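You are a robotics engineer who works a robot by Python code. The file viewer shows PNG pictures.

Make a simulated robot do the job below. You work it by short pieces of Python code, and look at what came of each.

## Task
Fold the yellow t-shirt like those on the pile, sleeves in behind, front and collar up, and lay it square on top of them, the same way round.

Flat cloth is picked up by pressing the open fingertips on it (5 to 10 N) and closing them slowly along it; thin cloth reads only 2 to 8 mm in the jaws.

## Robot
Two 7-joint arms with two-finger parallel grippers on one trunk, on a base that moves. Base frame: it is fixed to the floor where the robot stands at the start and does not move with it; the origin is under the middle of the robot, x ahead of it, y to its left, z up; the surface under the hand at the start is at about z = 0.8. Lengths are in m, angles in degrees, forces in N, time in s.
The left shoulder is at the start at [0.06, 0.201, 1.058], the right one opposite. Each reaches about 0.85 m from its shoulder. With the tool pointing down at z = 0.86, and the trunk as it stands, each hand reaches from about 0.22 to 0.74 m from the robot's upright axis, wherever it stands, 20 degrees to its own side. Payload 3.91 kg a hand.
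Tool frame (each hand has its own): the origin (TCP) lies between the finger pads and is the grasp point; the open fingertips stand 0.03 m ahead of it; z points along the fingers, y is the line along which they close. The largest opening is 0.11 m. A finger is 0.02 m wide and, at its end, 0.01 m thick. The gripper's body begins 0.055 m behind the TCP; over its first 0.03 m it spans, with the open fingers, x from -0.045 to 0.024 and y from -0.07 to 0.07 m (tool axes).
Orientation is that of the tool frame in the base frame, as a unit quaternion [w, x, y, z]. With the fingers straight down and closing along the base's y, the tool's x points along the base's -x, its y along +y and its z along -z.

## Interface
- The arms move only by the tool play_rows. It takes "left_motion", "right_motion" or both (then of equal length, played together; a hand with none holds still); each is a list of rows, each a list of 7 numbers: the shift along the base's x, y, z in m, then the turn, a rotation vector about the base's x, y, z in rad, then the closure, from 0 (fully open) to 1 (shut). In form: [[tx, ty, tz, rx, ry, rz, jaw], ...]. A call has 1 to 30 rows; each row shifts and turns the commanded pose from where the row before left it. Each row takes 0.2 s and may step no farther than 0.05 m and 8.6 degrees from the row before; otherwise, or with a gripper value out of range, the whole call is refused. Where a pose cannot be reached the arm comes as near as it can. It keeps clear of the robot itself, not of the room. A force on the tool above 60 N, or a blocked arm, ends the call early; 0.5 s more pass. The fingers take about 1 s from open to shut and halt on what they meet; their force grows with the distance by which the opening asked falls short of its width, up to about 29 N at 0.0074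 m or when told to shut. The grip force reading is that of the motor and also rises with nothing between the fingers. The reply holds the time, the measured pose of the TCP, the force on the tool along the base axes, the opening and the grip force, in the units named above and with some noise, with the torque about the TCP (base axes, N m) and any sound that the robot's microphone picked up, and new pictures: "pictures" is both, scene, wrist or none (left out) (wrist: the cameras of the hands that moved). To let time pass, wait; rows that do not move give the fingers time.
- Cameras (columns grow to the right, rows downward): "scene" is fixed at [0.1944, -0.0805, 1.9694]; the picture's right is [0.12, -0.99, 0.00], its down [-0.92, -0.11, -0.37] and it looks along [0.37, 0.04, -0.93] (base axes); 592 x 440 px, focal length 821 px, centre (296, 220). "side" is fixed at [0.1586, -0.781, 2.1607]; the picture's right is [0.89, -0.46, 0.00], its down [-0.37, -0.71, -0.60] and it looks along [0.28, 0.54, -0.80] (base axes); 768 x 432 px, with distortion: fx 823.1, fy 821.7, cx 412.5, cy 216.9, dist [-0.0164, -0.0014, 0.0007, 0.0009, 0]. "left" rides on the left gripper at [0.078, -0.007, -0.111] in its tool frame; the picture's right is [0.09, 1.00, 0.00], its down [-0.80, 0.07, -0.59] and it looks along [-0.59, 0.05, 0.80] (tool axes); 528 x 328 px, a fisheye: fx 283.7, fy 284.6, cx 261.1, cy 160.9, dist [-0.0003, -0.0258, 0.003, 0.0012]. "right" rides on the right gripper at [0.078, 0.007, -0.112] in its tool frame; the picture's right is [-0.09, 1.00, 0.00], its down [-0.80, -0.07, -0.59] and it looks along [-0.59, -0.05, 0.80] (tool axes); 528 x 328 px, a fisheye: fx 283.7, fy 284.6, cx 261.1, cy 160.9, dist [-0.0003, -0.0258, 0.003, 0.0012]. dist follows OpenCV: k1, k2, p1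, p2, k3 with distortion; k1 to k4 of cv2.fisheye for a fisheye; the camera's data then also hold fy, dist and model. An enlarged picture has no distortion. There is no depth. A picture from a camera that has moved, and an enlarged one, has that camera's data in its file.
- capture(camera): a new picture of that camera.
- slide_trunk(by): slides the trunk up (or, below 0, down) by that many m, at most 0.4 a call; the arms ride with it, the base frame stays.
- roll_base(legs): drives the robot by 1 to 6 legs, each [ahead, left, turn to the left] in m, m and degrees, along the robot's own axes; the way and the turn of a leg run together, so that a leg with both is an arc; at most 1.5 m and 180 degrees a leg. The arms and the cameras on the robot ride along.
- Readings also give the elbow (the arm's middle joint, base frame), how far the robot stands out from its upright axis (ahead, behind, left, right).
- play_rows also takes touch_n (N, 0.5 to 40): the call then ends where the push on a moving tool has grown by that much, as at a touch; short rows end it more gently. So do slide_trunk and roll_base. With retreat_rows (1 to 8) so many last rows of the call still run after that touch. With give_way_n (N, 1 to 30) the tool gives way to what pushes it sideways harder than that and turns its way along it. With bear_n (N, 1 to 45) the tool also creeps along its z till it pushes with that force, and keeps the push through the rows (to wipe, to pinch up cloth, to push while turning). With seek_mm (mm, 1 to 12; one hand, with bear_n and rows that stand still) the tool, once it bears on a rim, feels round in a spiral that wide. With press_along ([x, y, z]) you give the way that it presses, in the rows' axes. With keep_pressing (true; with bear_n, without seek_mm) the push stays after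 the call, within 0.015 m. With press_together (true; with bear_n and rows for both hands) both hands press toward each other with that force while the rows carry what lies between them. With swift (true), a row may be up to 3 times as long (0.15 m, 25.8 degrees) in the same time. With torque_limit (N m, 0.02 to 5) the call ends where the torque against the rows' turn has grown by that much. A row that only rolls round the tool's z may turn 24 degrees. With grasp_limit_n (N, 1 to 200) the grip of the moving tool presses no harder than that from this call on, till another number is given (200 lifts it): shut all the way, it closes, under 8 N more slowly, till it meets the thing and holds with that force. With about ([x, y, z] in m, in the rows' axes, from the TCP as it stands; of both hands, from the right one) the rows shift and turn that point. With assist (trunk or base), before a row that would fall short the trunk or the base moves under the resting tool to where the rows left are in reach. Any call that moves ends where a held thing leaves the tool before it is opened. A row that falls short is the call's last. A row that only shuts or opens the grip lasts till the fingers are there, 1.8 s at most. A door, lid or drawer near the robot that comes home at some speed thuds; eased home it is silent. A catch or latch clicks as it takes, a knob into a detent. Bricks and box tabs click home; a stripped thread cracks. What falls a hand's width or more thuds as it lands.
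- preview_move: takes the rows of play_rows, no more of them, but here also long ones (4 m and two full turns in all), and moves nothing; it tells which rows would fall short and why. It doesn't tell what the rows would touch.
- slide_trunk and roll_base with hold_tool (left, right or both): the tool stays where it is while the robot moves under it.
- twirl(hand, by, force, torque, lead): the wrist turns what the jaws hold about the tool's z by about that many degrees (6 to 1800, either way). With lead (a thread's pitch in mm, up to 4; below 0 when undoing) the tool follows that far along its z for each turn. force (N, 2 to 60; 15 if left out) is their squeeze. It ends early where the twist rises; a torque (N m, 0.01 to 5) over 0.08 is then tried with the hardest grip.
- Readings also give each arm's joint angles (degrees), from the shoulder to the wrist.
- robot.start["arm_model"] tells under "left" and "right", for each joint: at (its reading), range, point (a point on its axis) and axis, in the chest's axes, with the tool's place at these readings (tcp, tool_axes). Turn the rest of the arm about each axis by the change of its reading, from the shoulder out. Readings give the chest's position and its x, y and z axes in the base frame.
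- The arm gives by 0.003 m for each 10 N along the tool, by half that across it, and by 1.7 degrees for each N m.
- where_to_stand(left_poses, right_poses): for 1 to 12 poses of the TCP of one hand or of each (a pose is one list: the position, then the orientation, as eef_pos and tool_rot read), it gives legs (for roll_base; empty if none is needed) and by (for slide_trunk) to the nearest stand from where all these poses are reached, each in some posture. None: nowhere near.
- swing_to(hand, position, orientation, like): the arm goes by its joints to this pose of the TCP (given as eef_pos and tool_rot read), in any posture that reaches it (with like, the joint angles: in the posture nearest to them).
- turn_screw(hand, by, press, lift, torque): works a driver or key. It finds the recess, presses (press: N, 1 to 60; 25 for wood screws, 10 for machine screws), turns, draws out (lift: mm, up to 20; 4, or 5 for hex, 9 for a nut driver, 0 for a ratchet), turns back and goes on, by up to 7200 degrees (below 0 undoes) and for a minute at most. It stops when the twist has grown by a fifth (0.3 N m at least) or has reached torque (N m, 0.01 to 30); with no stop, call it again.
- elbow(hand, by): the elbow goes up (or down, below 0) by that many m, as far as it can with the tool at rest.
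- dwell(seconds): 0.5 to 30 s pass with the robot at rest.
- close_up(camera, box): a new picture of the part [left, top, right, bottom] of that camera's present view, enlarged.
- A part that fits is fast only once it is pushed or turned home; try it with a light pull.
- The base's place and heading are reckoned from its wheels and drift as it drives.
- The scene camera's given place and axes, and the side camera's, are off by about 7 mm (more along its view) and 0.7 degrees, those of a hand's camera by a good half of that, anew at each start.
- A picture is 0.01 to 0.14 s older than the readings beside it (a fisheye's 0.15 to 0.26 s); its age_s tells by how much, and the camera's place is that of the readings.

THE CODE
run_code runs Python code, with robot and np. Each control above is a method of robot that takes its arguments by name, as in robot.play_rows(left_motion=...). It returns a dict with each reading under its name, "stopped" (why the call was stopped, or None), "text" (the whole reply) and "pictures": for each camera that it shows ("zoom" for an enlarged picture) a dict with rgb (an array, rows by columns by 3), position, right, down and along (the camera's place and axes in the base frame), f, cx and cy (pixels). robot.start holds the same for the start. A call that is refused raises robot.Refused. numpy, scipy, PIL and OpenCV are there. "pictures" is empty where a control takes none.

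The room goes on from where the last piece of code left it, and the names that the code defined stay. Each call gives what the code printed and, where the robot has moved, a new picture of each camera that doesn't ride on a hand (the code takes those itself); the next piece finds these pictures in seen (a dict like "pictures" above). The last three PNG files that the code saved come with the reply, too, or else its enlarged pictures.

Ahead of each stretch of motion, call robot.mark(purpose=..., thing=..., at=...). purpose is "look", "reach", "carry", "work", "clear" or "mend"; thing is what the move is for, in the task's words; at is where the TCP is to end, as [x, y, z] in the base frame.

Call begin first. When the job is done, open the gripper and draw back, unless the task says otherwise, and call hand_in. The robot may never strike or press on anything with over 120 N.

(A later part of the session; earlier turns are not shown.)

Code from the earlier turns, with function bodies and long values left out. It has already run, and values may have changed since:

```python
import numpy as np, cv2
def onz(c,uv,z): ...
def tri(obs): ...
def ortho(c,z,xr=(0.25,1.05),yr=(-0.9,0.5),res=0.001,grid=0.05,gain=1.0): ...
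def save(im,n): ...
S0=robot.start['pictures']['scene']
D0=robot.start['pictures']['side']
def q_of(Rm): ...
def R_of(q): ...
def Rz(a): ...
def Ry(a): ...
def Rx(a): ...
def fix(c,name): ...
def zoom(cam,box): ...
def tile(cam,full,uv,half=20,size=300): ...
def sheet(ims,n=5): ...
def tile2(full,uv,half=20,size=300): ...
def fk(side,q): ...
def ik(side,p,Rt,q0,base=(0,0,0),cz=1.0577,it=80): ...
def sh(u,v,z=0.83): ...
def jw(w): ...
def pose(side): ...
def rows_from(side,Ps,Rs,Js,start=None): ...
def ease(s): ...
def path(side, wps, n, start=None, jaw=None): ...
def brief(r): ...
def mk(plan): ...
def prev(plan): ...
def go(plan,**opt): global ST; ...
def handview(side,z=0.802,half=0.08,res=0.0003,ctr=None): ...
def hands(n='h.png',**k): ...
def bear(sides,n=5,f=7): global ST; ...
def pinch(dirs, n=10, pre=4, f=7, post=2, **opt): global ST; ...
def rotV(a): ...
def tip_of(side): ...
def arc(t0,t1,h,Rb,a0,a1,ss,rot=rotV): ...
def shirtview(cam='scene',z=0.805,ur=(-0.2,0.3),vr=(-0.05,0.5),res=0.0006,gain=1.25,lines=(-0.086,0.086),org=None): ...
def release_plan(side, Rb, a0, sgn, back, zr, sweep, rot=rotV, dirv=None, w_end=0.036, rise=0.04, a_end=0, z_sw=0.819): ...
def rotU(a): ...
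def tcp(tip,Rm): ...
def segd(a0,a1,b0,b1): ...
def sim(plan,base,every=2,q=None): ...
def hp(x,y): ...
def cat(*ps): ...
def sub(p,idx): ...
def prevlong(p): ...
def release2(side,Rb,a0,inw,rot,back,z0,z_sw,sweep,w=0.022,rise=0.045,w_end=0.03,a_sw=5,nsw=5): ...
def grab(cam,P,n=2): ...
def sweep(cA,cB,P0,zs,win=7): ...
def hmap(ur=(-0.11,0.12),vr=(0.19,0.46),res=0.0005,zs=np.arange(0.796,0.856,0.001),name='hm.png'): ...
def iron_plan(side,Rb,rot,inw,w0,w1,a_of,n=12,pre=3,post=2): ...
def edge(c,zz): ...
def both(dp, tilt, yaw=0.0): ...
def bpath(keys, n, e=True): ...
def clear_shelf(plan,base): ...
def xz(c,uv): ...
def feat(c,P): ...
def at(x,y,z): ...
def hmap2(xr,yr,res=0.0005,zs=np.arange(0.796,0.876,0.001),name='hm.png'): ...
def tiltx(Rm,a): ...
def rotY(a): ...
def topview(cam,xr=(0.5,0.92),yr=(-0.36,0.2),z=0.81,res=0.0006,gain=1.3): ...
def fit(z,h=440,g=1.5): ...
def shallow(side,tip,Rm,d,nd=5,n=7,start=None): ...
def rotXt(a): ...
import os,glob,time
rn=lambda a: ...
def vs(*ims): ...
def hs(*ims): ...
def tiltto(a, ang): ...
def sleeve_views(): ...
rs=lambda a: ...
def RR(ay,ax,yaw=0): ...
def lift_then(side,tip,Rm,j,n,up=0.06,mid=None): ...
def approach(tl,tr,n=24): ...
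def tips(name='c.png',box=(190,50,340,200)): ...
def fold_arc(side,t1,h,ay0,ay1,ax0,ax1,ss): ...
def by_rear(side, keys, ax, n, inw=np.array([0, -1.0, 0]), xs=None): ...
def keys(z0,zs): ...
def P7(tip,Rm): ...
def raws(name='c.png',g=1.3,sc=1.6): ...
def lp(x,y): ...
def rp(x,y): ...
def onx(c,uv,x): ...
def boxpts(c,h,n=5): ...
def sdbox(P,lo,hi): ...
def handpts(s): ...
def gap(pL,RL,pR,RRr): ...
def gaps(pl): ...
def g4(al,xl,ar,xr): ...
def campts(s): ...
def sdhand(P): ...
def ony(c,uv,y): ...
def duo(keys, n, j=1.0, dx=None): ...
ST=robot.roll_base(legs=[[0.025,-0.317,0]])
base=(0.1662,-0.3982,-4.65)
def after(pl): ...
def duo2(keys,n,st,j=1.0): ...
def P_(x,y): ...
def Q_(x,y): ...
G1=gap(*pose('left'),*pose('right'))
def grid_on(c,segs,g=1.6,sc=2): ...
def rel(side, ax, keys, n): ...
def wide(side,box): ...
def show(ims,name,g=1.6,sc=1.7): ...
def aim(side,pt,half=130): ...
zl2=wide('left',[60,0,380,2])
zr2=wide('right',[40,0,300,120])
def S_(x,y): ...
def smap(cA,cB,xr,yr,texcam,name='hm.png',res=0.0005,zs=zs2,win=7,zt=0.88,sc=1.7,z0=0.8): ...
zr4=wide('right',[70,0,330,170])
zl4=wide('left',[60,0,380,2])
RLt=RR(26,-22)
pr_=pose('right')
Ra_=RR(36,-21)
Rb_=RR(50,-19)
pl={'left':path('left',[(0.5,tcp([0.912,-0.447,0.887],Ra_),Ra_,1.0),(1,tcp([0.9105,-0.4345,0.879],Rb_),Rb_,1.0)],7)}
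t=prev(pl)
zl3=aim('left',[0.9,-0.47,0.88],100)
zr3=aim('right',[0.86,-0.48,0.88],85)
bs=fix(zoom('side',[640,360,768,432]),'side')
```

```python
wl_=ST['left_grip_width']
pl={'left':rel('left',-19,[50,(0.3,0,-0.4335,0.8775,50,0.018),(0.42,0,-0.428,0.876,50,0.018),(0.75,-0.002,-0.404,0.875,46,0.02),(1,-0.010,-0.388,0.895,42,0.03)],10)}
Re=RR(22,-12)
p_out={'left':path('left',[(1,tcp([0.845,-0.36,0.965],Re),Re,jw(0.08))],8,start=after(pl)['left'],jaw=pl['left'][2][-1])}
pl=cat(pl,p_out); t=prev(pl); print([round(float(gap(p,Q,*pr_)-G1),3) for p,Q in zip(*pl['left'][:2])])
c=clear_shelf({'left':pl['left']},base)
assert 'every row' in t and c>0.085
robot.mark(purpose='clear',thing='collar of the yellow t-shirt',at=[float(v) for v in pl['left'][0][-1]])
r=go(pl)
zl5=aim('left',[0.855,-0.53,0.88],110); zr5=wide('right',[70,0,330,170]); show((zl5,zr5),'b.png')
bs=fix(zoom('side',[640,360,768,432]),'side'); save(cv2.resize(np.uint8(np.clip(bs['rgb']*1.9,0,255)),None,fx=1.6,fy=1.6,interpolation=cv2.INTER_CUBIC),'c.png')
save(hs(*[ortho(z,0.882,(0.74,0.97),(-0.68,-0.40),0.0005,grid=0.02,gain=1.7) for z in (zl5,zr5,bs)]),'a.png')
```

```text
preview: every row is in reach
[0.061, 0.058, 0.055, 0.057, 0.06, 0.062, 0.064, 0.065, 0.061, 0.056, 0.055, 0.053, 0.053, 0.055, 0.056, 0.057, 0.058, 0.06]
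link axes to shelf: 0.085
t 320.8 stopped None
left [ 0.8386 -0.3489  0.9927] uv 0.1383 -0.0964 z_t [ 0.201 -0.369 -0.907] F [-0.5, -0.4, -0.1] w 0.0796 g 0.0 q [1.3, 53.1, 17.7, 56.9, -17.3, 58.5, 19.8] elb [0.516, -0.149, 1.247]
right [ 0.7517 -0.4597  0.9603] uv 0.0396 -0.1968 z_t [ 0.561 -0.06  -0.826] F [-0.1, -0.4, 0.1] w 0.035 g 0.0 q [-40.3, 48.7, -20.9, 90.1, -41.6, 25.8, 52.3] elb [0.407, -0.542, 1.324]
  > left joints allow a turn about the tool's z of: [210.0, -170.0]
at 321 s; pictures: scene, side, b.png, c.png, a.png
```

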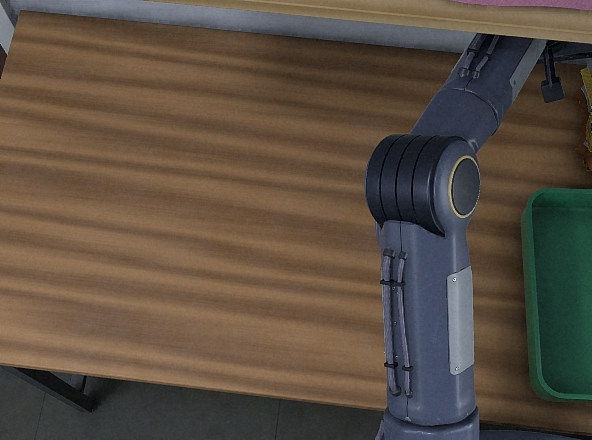

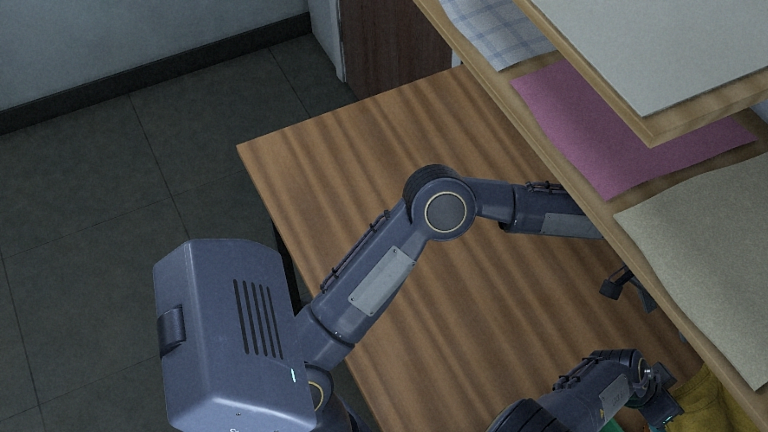

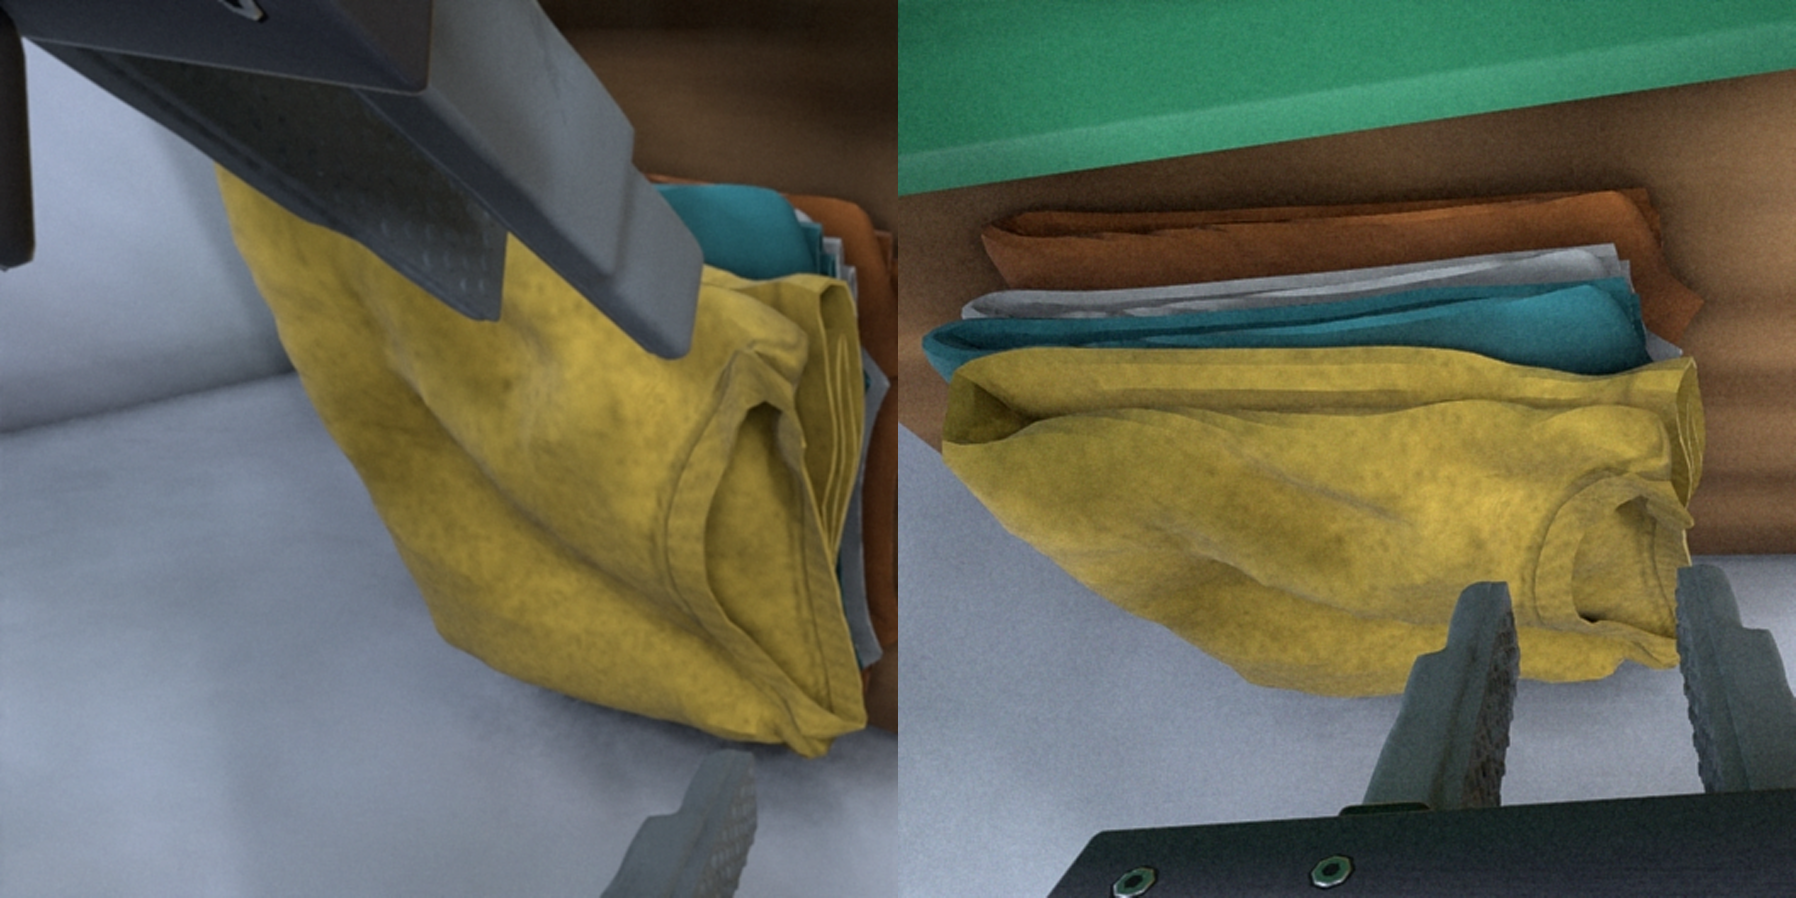

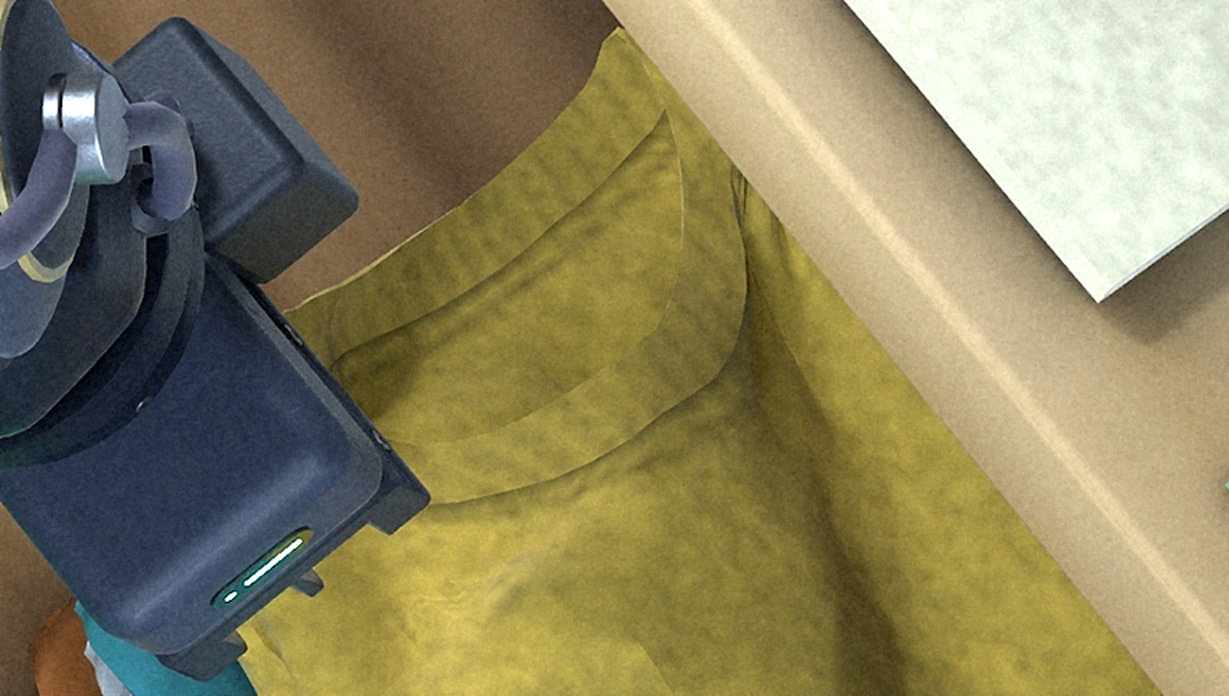

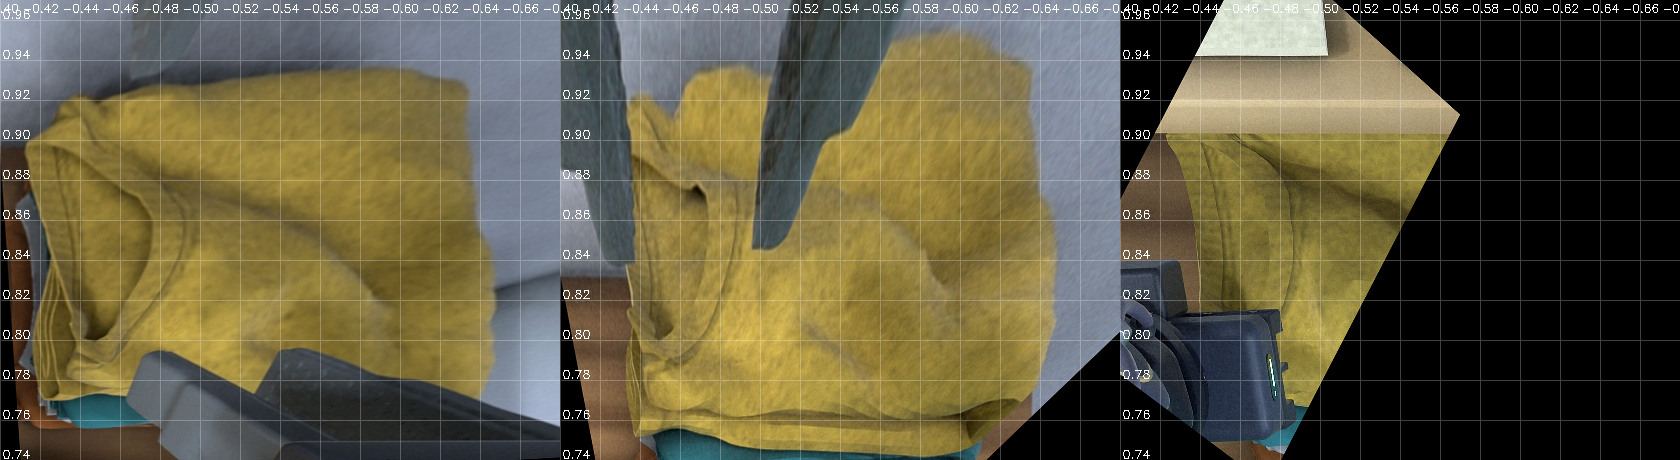

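```python
zA=wide('right',[70,0,330,170]); zA['rgb']=np.mean([zA['rgb'],zr5['rgb'],wide('right',[70,0,330,170])['rgb']],0)
Rv=RR(2,-28); gv=tcp([0.745,-0.515,0.965],Rv)
pl={'right':path('right',[(1,gv,Rv,jw(0.10))],7)}
t=prev(pl); c=clear_shelf({'left':tuple(np.array([a_]*7) for a_ in pose('left'))+([0]*7,),'right':pl['right']},base)
assert 'every row' in t and c>0.083
robot.mark(purpose='clear',thing='folded yellow t-shirt',at=[float(v) for v in gv])
r=go(pl)
zs_=[aim('right',[0.84,-0.54,0.88],115) for _ in range(3)]; zB=zs_[0]; zB['rgb']=np.mean([z['rgb'] for z in zs_],0)
zl5=aim('left',[0.855,-0.53,0.88],110); show((zl5,zB),'b.png')
bs=fix(zoom('side',[640,360,768,432]),'side'); save(cv2.resize(np.uint8(np.clip(bs['rgb']*1.9,0,255)),None,fx=1.6,fy=1.6,interpolation=cv2.INTER_CUBIC),'c.png')
Z,C=smap(zA,zB,(0.75,0.96),(-0.67,-0.41),zB,win=8,zt=0.885)
```

```text
preview: every row is in reach
link axes to shelf: 0.085
t 322.5 stopped None
left [ 0.8388 -0.3492  0.9925] uv 0.1385 -0.0967 z_t [ 0.201 -0.371 -0.907] F [-0.6, -0.3, -0.2] w 0.0796 g 0.0 q [1.4, 53.2, 17.7, 56.9, -17.3, 58.5, 19.8] elb [0.516, -0.149, 1.246]
right [ 0.7302 -0.5147  0.991 ] uv 0.0121 -0.2491 z_t [ 0.47  -0.03  -0.882] F [-0.1, -0.2, -0.1] w 0.0999 g 0.0 q [-30.2, 38.4, -12.9, 92.8, -35.4, 33.3, 38.5] elb [0.389, -0.61, 1.343]
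  > right joints allow a turn about the tool's z of: [200.0, -230.0]
at 323 s; pictures: scene, side, b.png, c.png, hm.png
```

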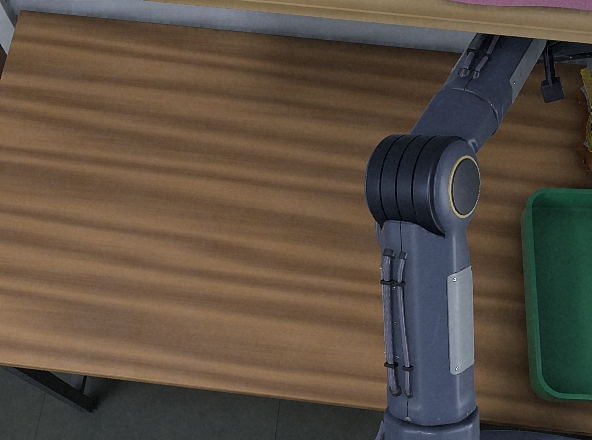

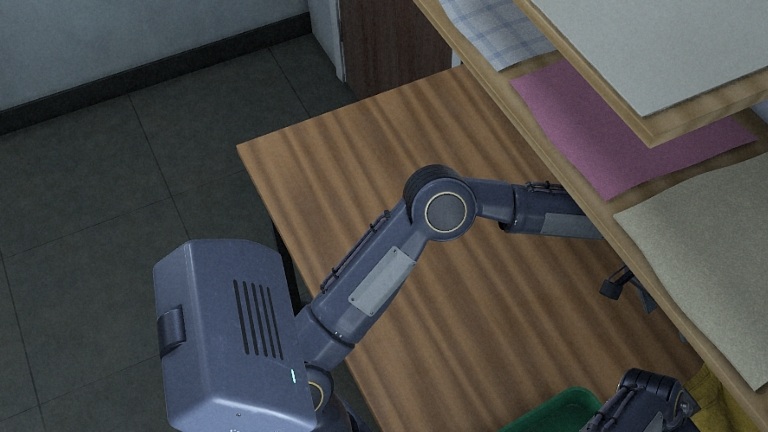

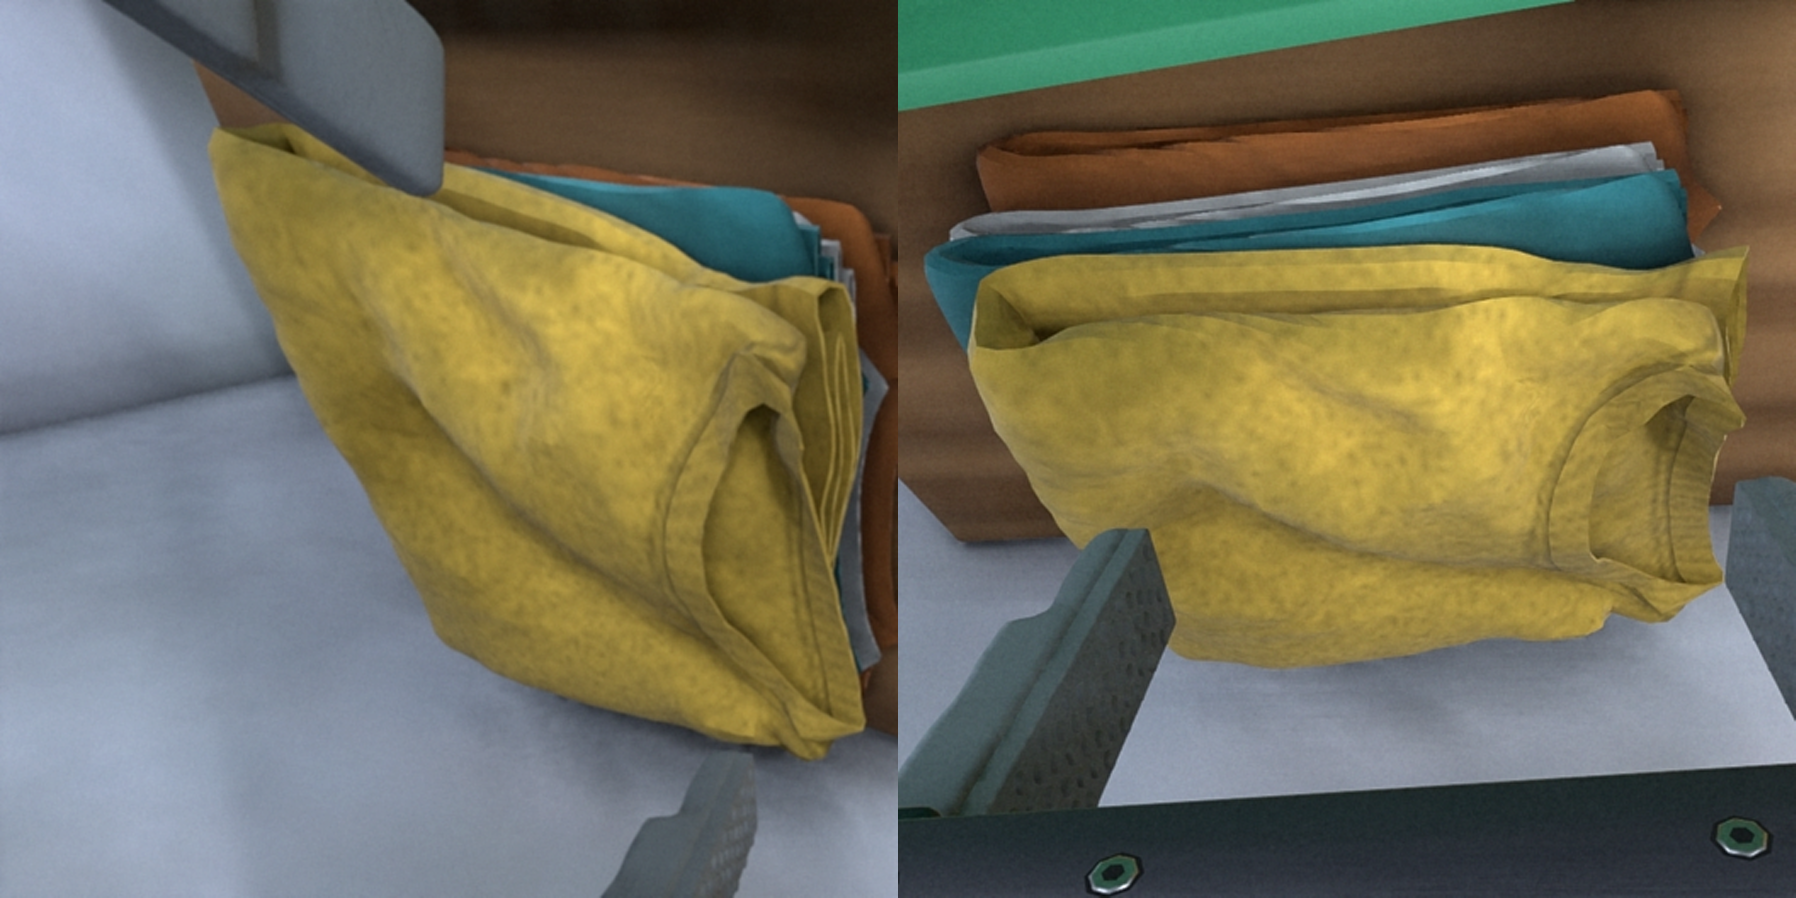

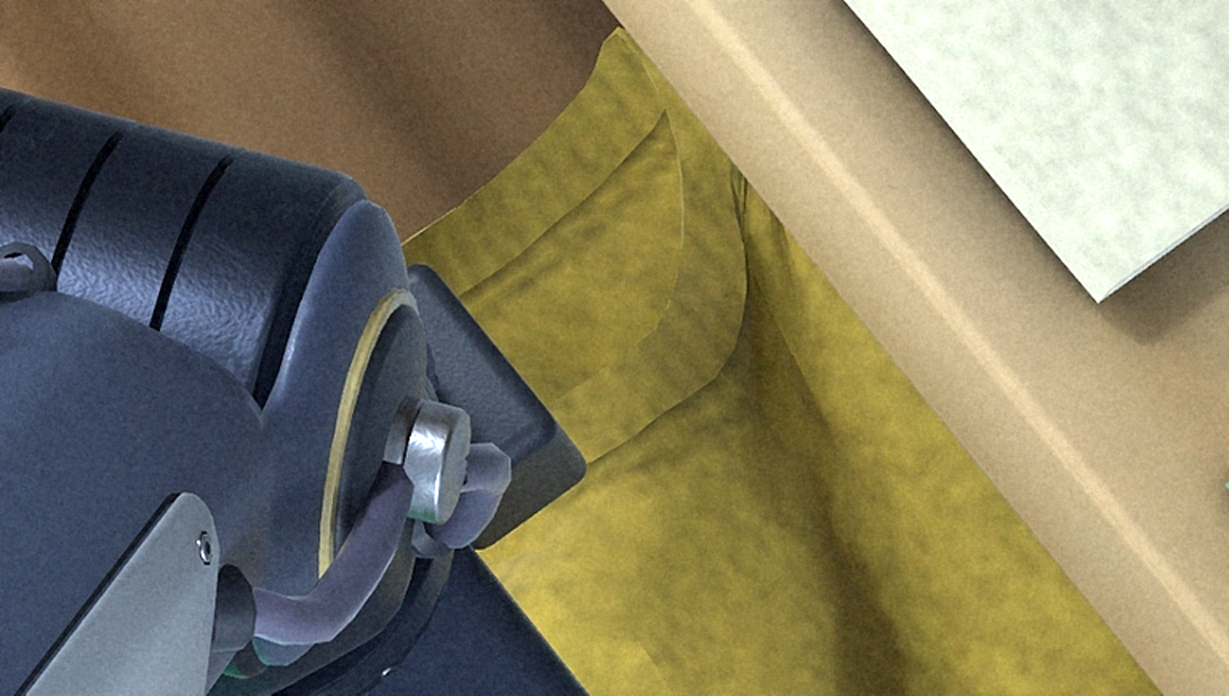

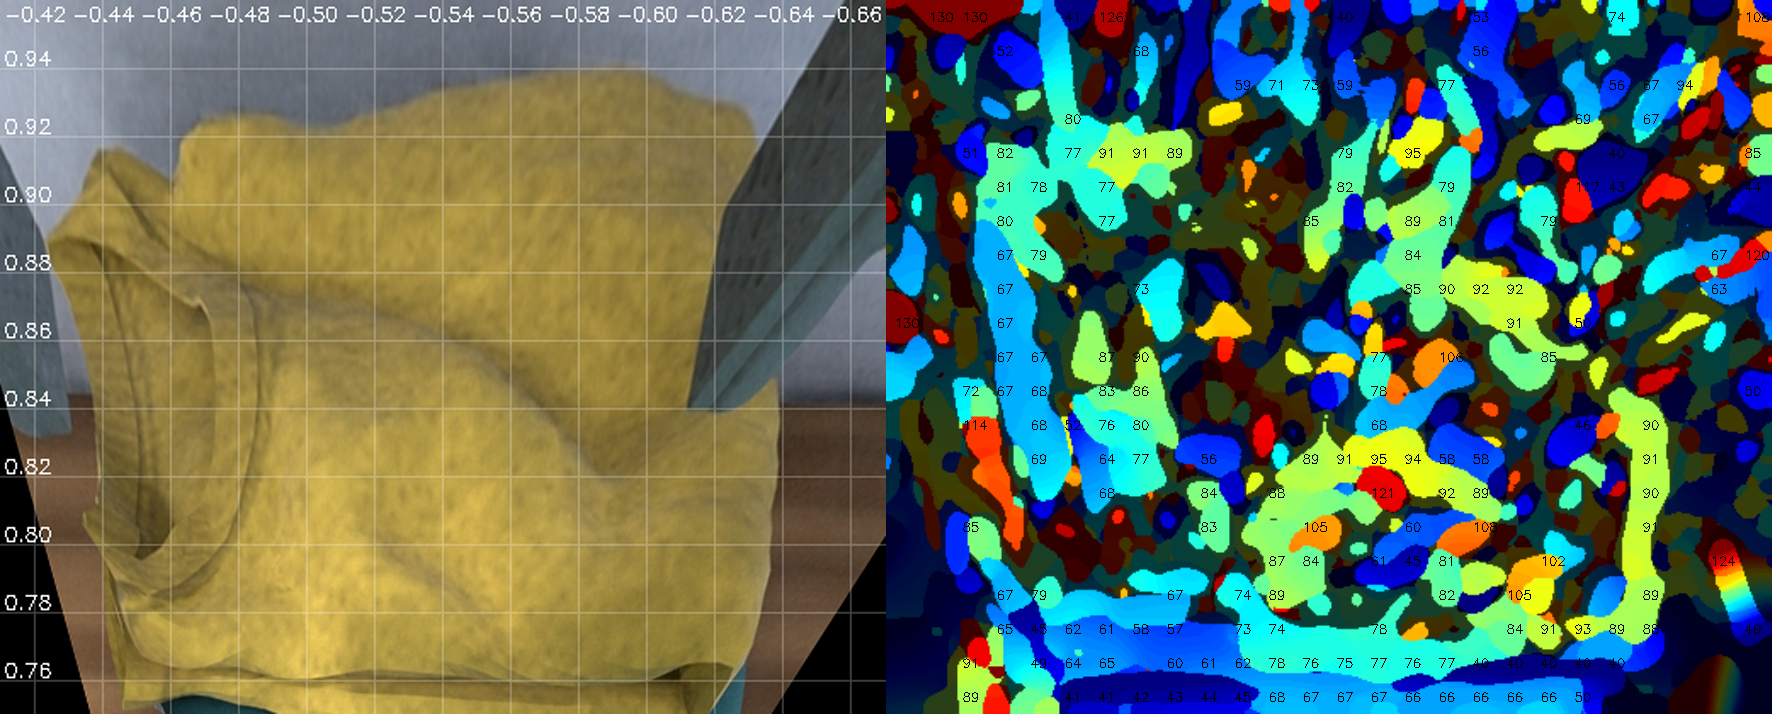

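```python
save(hs(*[cv2.resize(np.uint8(np.clip(z['rgb']*1.6,0,255)),None,fx=1.7,fy=1.7,interpolation=cv2.INTER_CUBIC) for z in (zA,zB)]),'b.png')
A_=lambda x,y:np.array([x-898,y])/1.7
for nm,o in [('teal crease near',[(zA,A_(923,340)),(zB,A_(925,262))]),
             ('yellow crease near top',[(zA,A_(945,443)),(zB,A_(975,347)),(zl5,P_(218,128))]),
             ('yellow crease near low',[(zA,A_(958,368)),(zB,A_(985,278))]),
             ('teal hem near',[(zA,A_(1625,280)),(zB,A_(1675,170))]),
             ('yellow hem near',[(zA,A_(1688,357)),(zB,A_(1747,247)),(zl5,P_(835,283))]),
             ('yellow near tip',[(zA,A_(1692,522)),(zB,A_(1745,422))]),
             ('yellow far tip',[(zB,A_(1722,582)),(zl5,P_(864,727))]),
             ('yellow far shoulder',[(zB,A_(1663,620)),(zl5,P_(812,757))]),
             ('yellow crease far',[(zA,A_(1247,682)),(zB,A_(1180,655)),(zl5,P_(442,636))]),
             ('orange crease',[(zA,A_(982,237)),(zB,A_(977,158))]),
             ('orange tip',[(zA,A_(1703,302)),(zB,A_(1720,207))]),
             ('orange hem',[(zA,A_(1645,190)),(zB,A_(1677,92))])]:
    p,e=tri(o); print(nm,p.round(3),e)
```

```text
teal crease near [ 0.774 -0.655  0.842] [array([-0.5, -0.7]), array([0.4, 0.8])]
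yellow crease near top [ 0.763 -0.623  0.887] [array([-3.7, -2.9]), array([3.3, 0.8]), array([-1.1,  1.7])]
yellow crease near low [ 0.764 -0.627  0.863] [array([-1.1, -1.5]), array([0.8, 1.6])]
teal hem near [ 0.768 -0.453  0.838] [array([-0.7, -2.4]), array([0.6, 2.4])]
yellow hem near [ 0.774 -0.437  0.859] [array([-0.9, -0.4]), array([0.1, 1.3]), array([ 0.8, -0.7])]
yellow near tip [ 0.806 -0.434  0.887] [array([-0.3, -0.6]), array([0.4, 0.7])]
yellow far tip [ 0.905 -0.418  0.874] [array([ 0.9, -1.6]), array([-1.3,  1.1])]
yellow far shoulder [ 0.924 -0.438  0.88 ] [array([ 0.3, -0.6]), array([-0.6,  0.4])]
yellow crease far [ 0.924 -0.63   0.885] [array([ 0.8, -1.2]), array([ 0.3, -0.3]), array([-1.9,  0.6])]
orange crease [ 0.771 -0.646  0.804] [array([-1.3, -2. ]), array([0.9, 2. ])]
orange tip [ 0.806 -0.429  0.803] [array([-0.5, -1.7]), array([0.5, 1.7])]
orange hem [ 0.771 -0.447  0.801] [array([-0.3, -1.6]), array([0.3, 1.6])]
at 323 s; pictures: b.png
```

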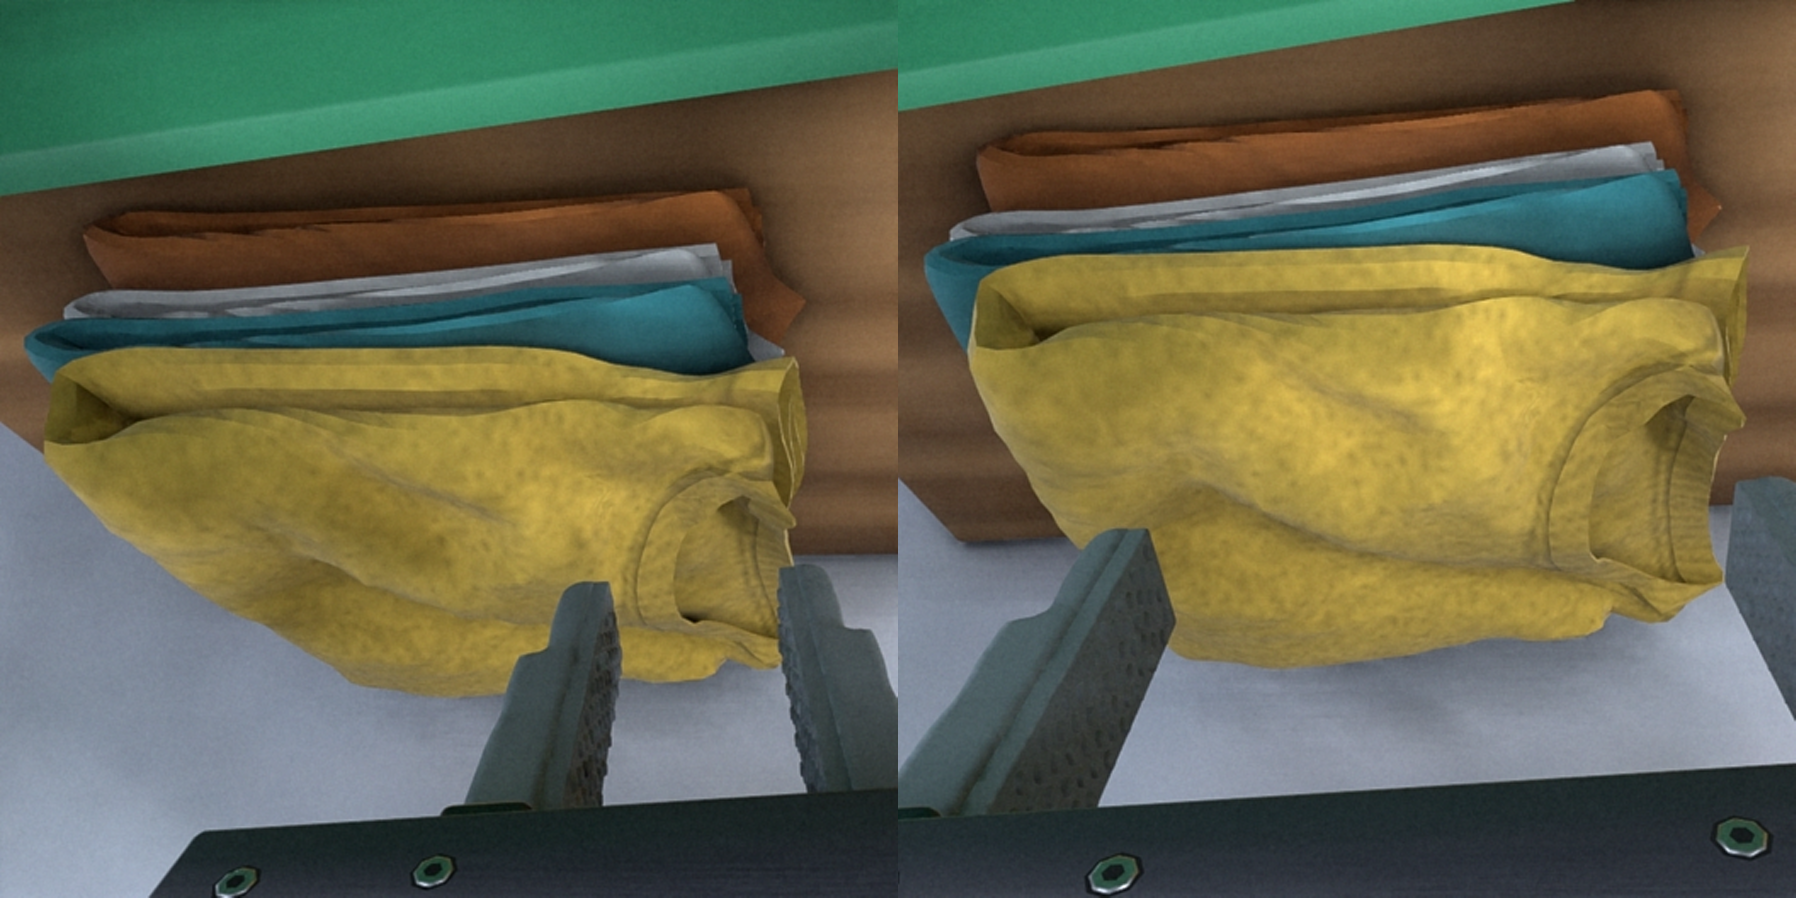

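```python
RLe=RR(18,-14); RRe_=RR(0,-20)
gl=tcp([0.70,-0.29,0.955],RLe); gr=tcp([0.615,-0.545,0.985],RRe_)
pl={'left':path('left',[(0.5,tcp([0.775,-0.325,0.952],RR(20,-14)),RR(20,-14),0.1),(1,gl,RLe,0.0)],10),'right':path('right',[(1,gr,RRe_,0.0)],10)}
t=prev(pl); c=clear_shelf(pl,base); print(np.round(gaps(pl)-G1,3))
assert 'every row' in t and c>0.08
robot.mark(purpose='clear',thing='folded yellow t-shirt',at=[float(v) for v in gr])
r=go(pl)
time.sleep(1)
zl6=aim('left',[0.855,-0.53,0.87],80); zr6=aim('right',[0.85,-0.54,0.87],90); show((zl6,zr6),'b.png')
bs=fix(zoom('side',[600,330,768,432]),'side'); d0=D0['rgb'][330:432,600:768]
save(vs(cv2.resize(np.uint8(np.clip(bs['rgb']*1.7,0,255)),(1008,612),interpolation=cv2.INTER_CUBIC),cv2.resize(np.uint8(np.clip(d0*1.7,0,255)),(1008,612),interpolation=cv2.INTER_CUBIC)),'c.png')
now=robot.capture(camera='scene')['pictures']['scene']['rgb']
save(hs(*[cv2.resize(np.uint8(np.clip(i[40:420,490:592]*1.6,0,255)),None,fx=2.5,fy=2.5,interpolation=cv2.INTER_CUBIC) for i in (S0['rgb'],now)]),'a.png')
```

```text
preview: every row is in reach
link axes to shelf: 0.083
[0.098 0.101 0.105 0.111 0.119 0.128 0.136 0.145 0.151 0.156]
t 325.0 stopped None
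left [ 0.6924 -0.2807  0.9827] uv 0.0006 -0.0123 z_t [ 0.245 -0.299 -0.922] F [-0.7, -0.3, 0.0] w 0.1087 g 0.0 q [9.2, 27.6, 16.8, 100.5, -19.6, 38.9, 22.7] elb [0.405, -0.089, 1.331]
right [ 0.6046 -0.5446  1.0134] uv -0.116 -0.2648 z_t [ 0.344  0.002 -0.939] F [0.0, -0.4, 0.0] w 0.1079 g 0.0 q [-31.8, 19.6, -11.3, 112.6, -32.2, 39.4, 36.8] elb [0.3, -0.664, 1.378]
  > left joints allow a turn about the tool's z of: [230.0, -210.0]
  > right joints allow a turn about the tool's z of: [220.0, -220.0]
at 325 s; pictures: scene, side, b.png, c.png, a.png
```

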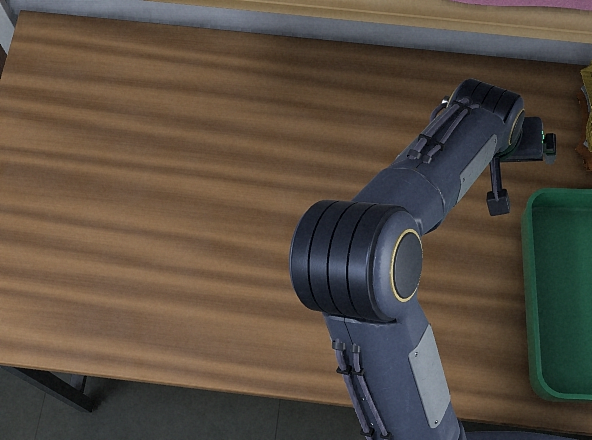

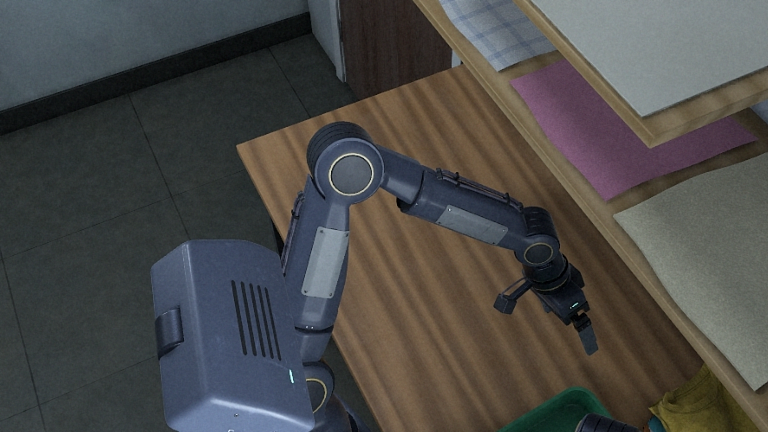

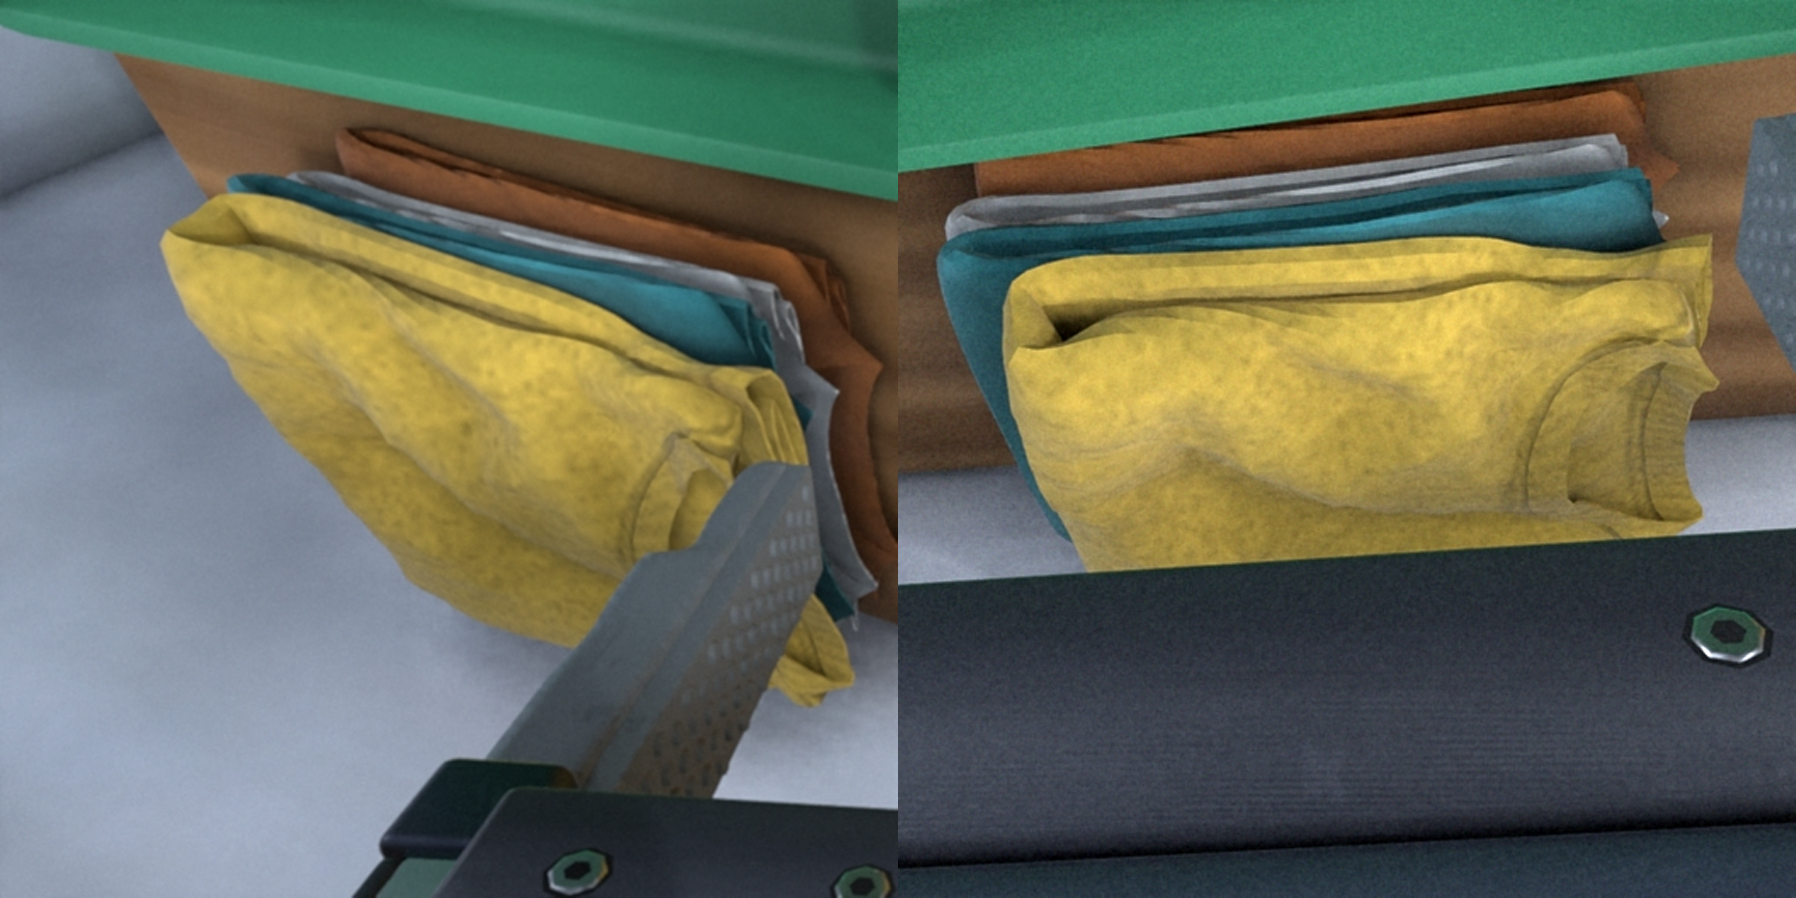

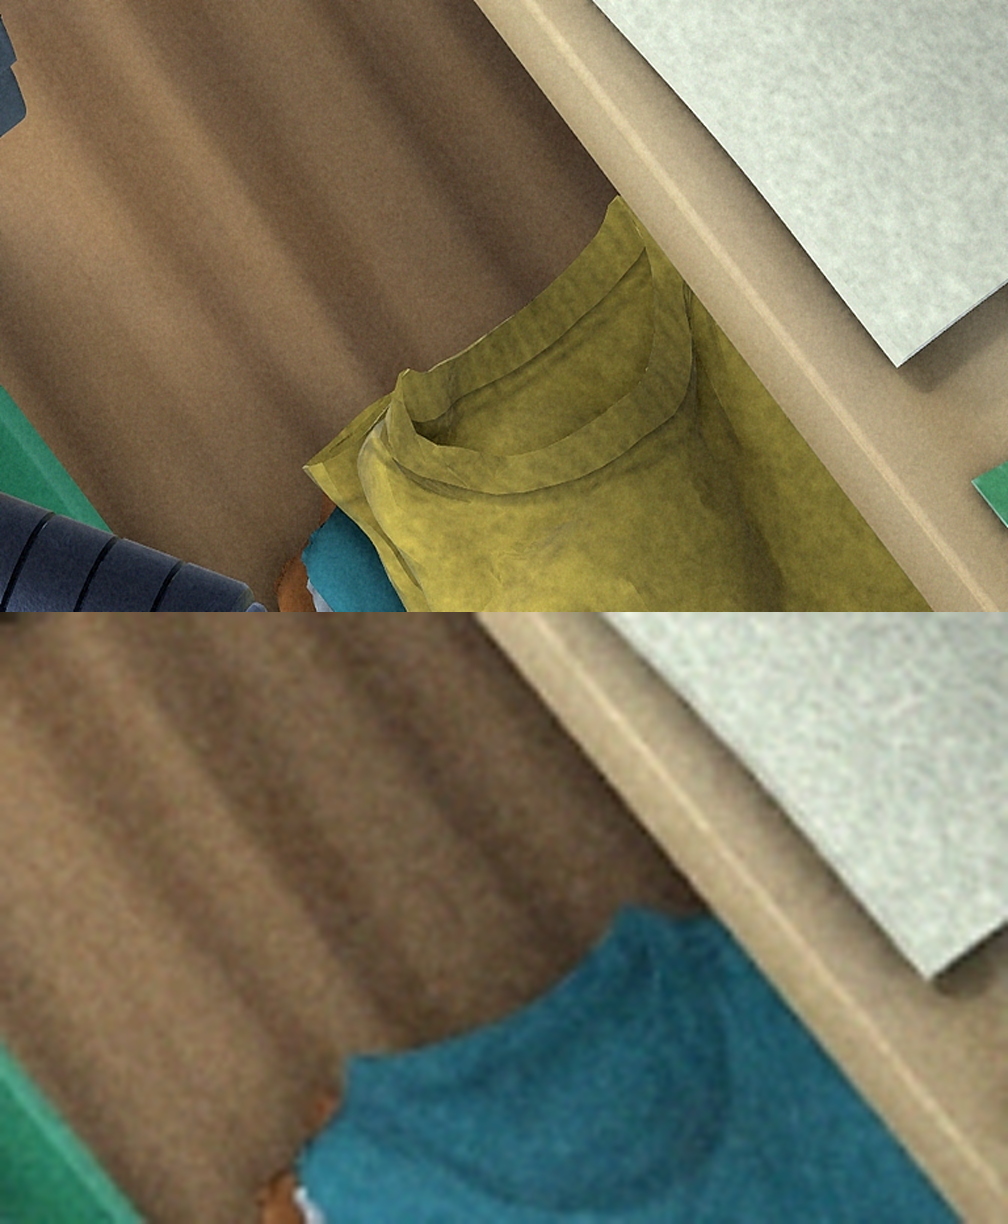

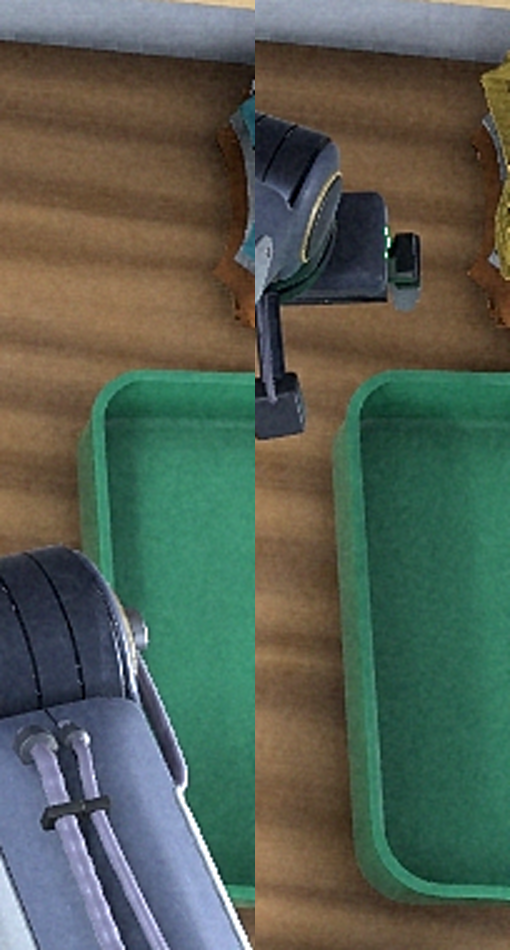

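Request:
hand_in()

```text
Handed in.
```

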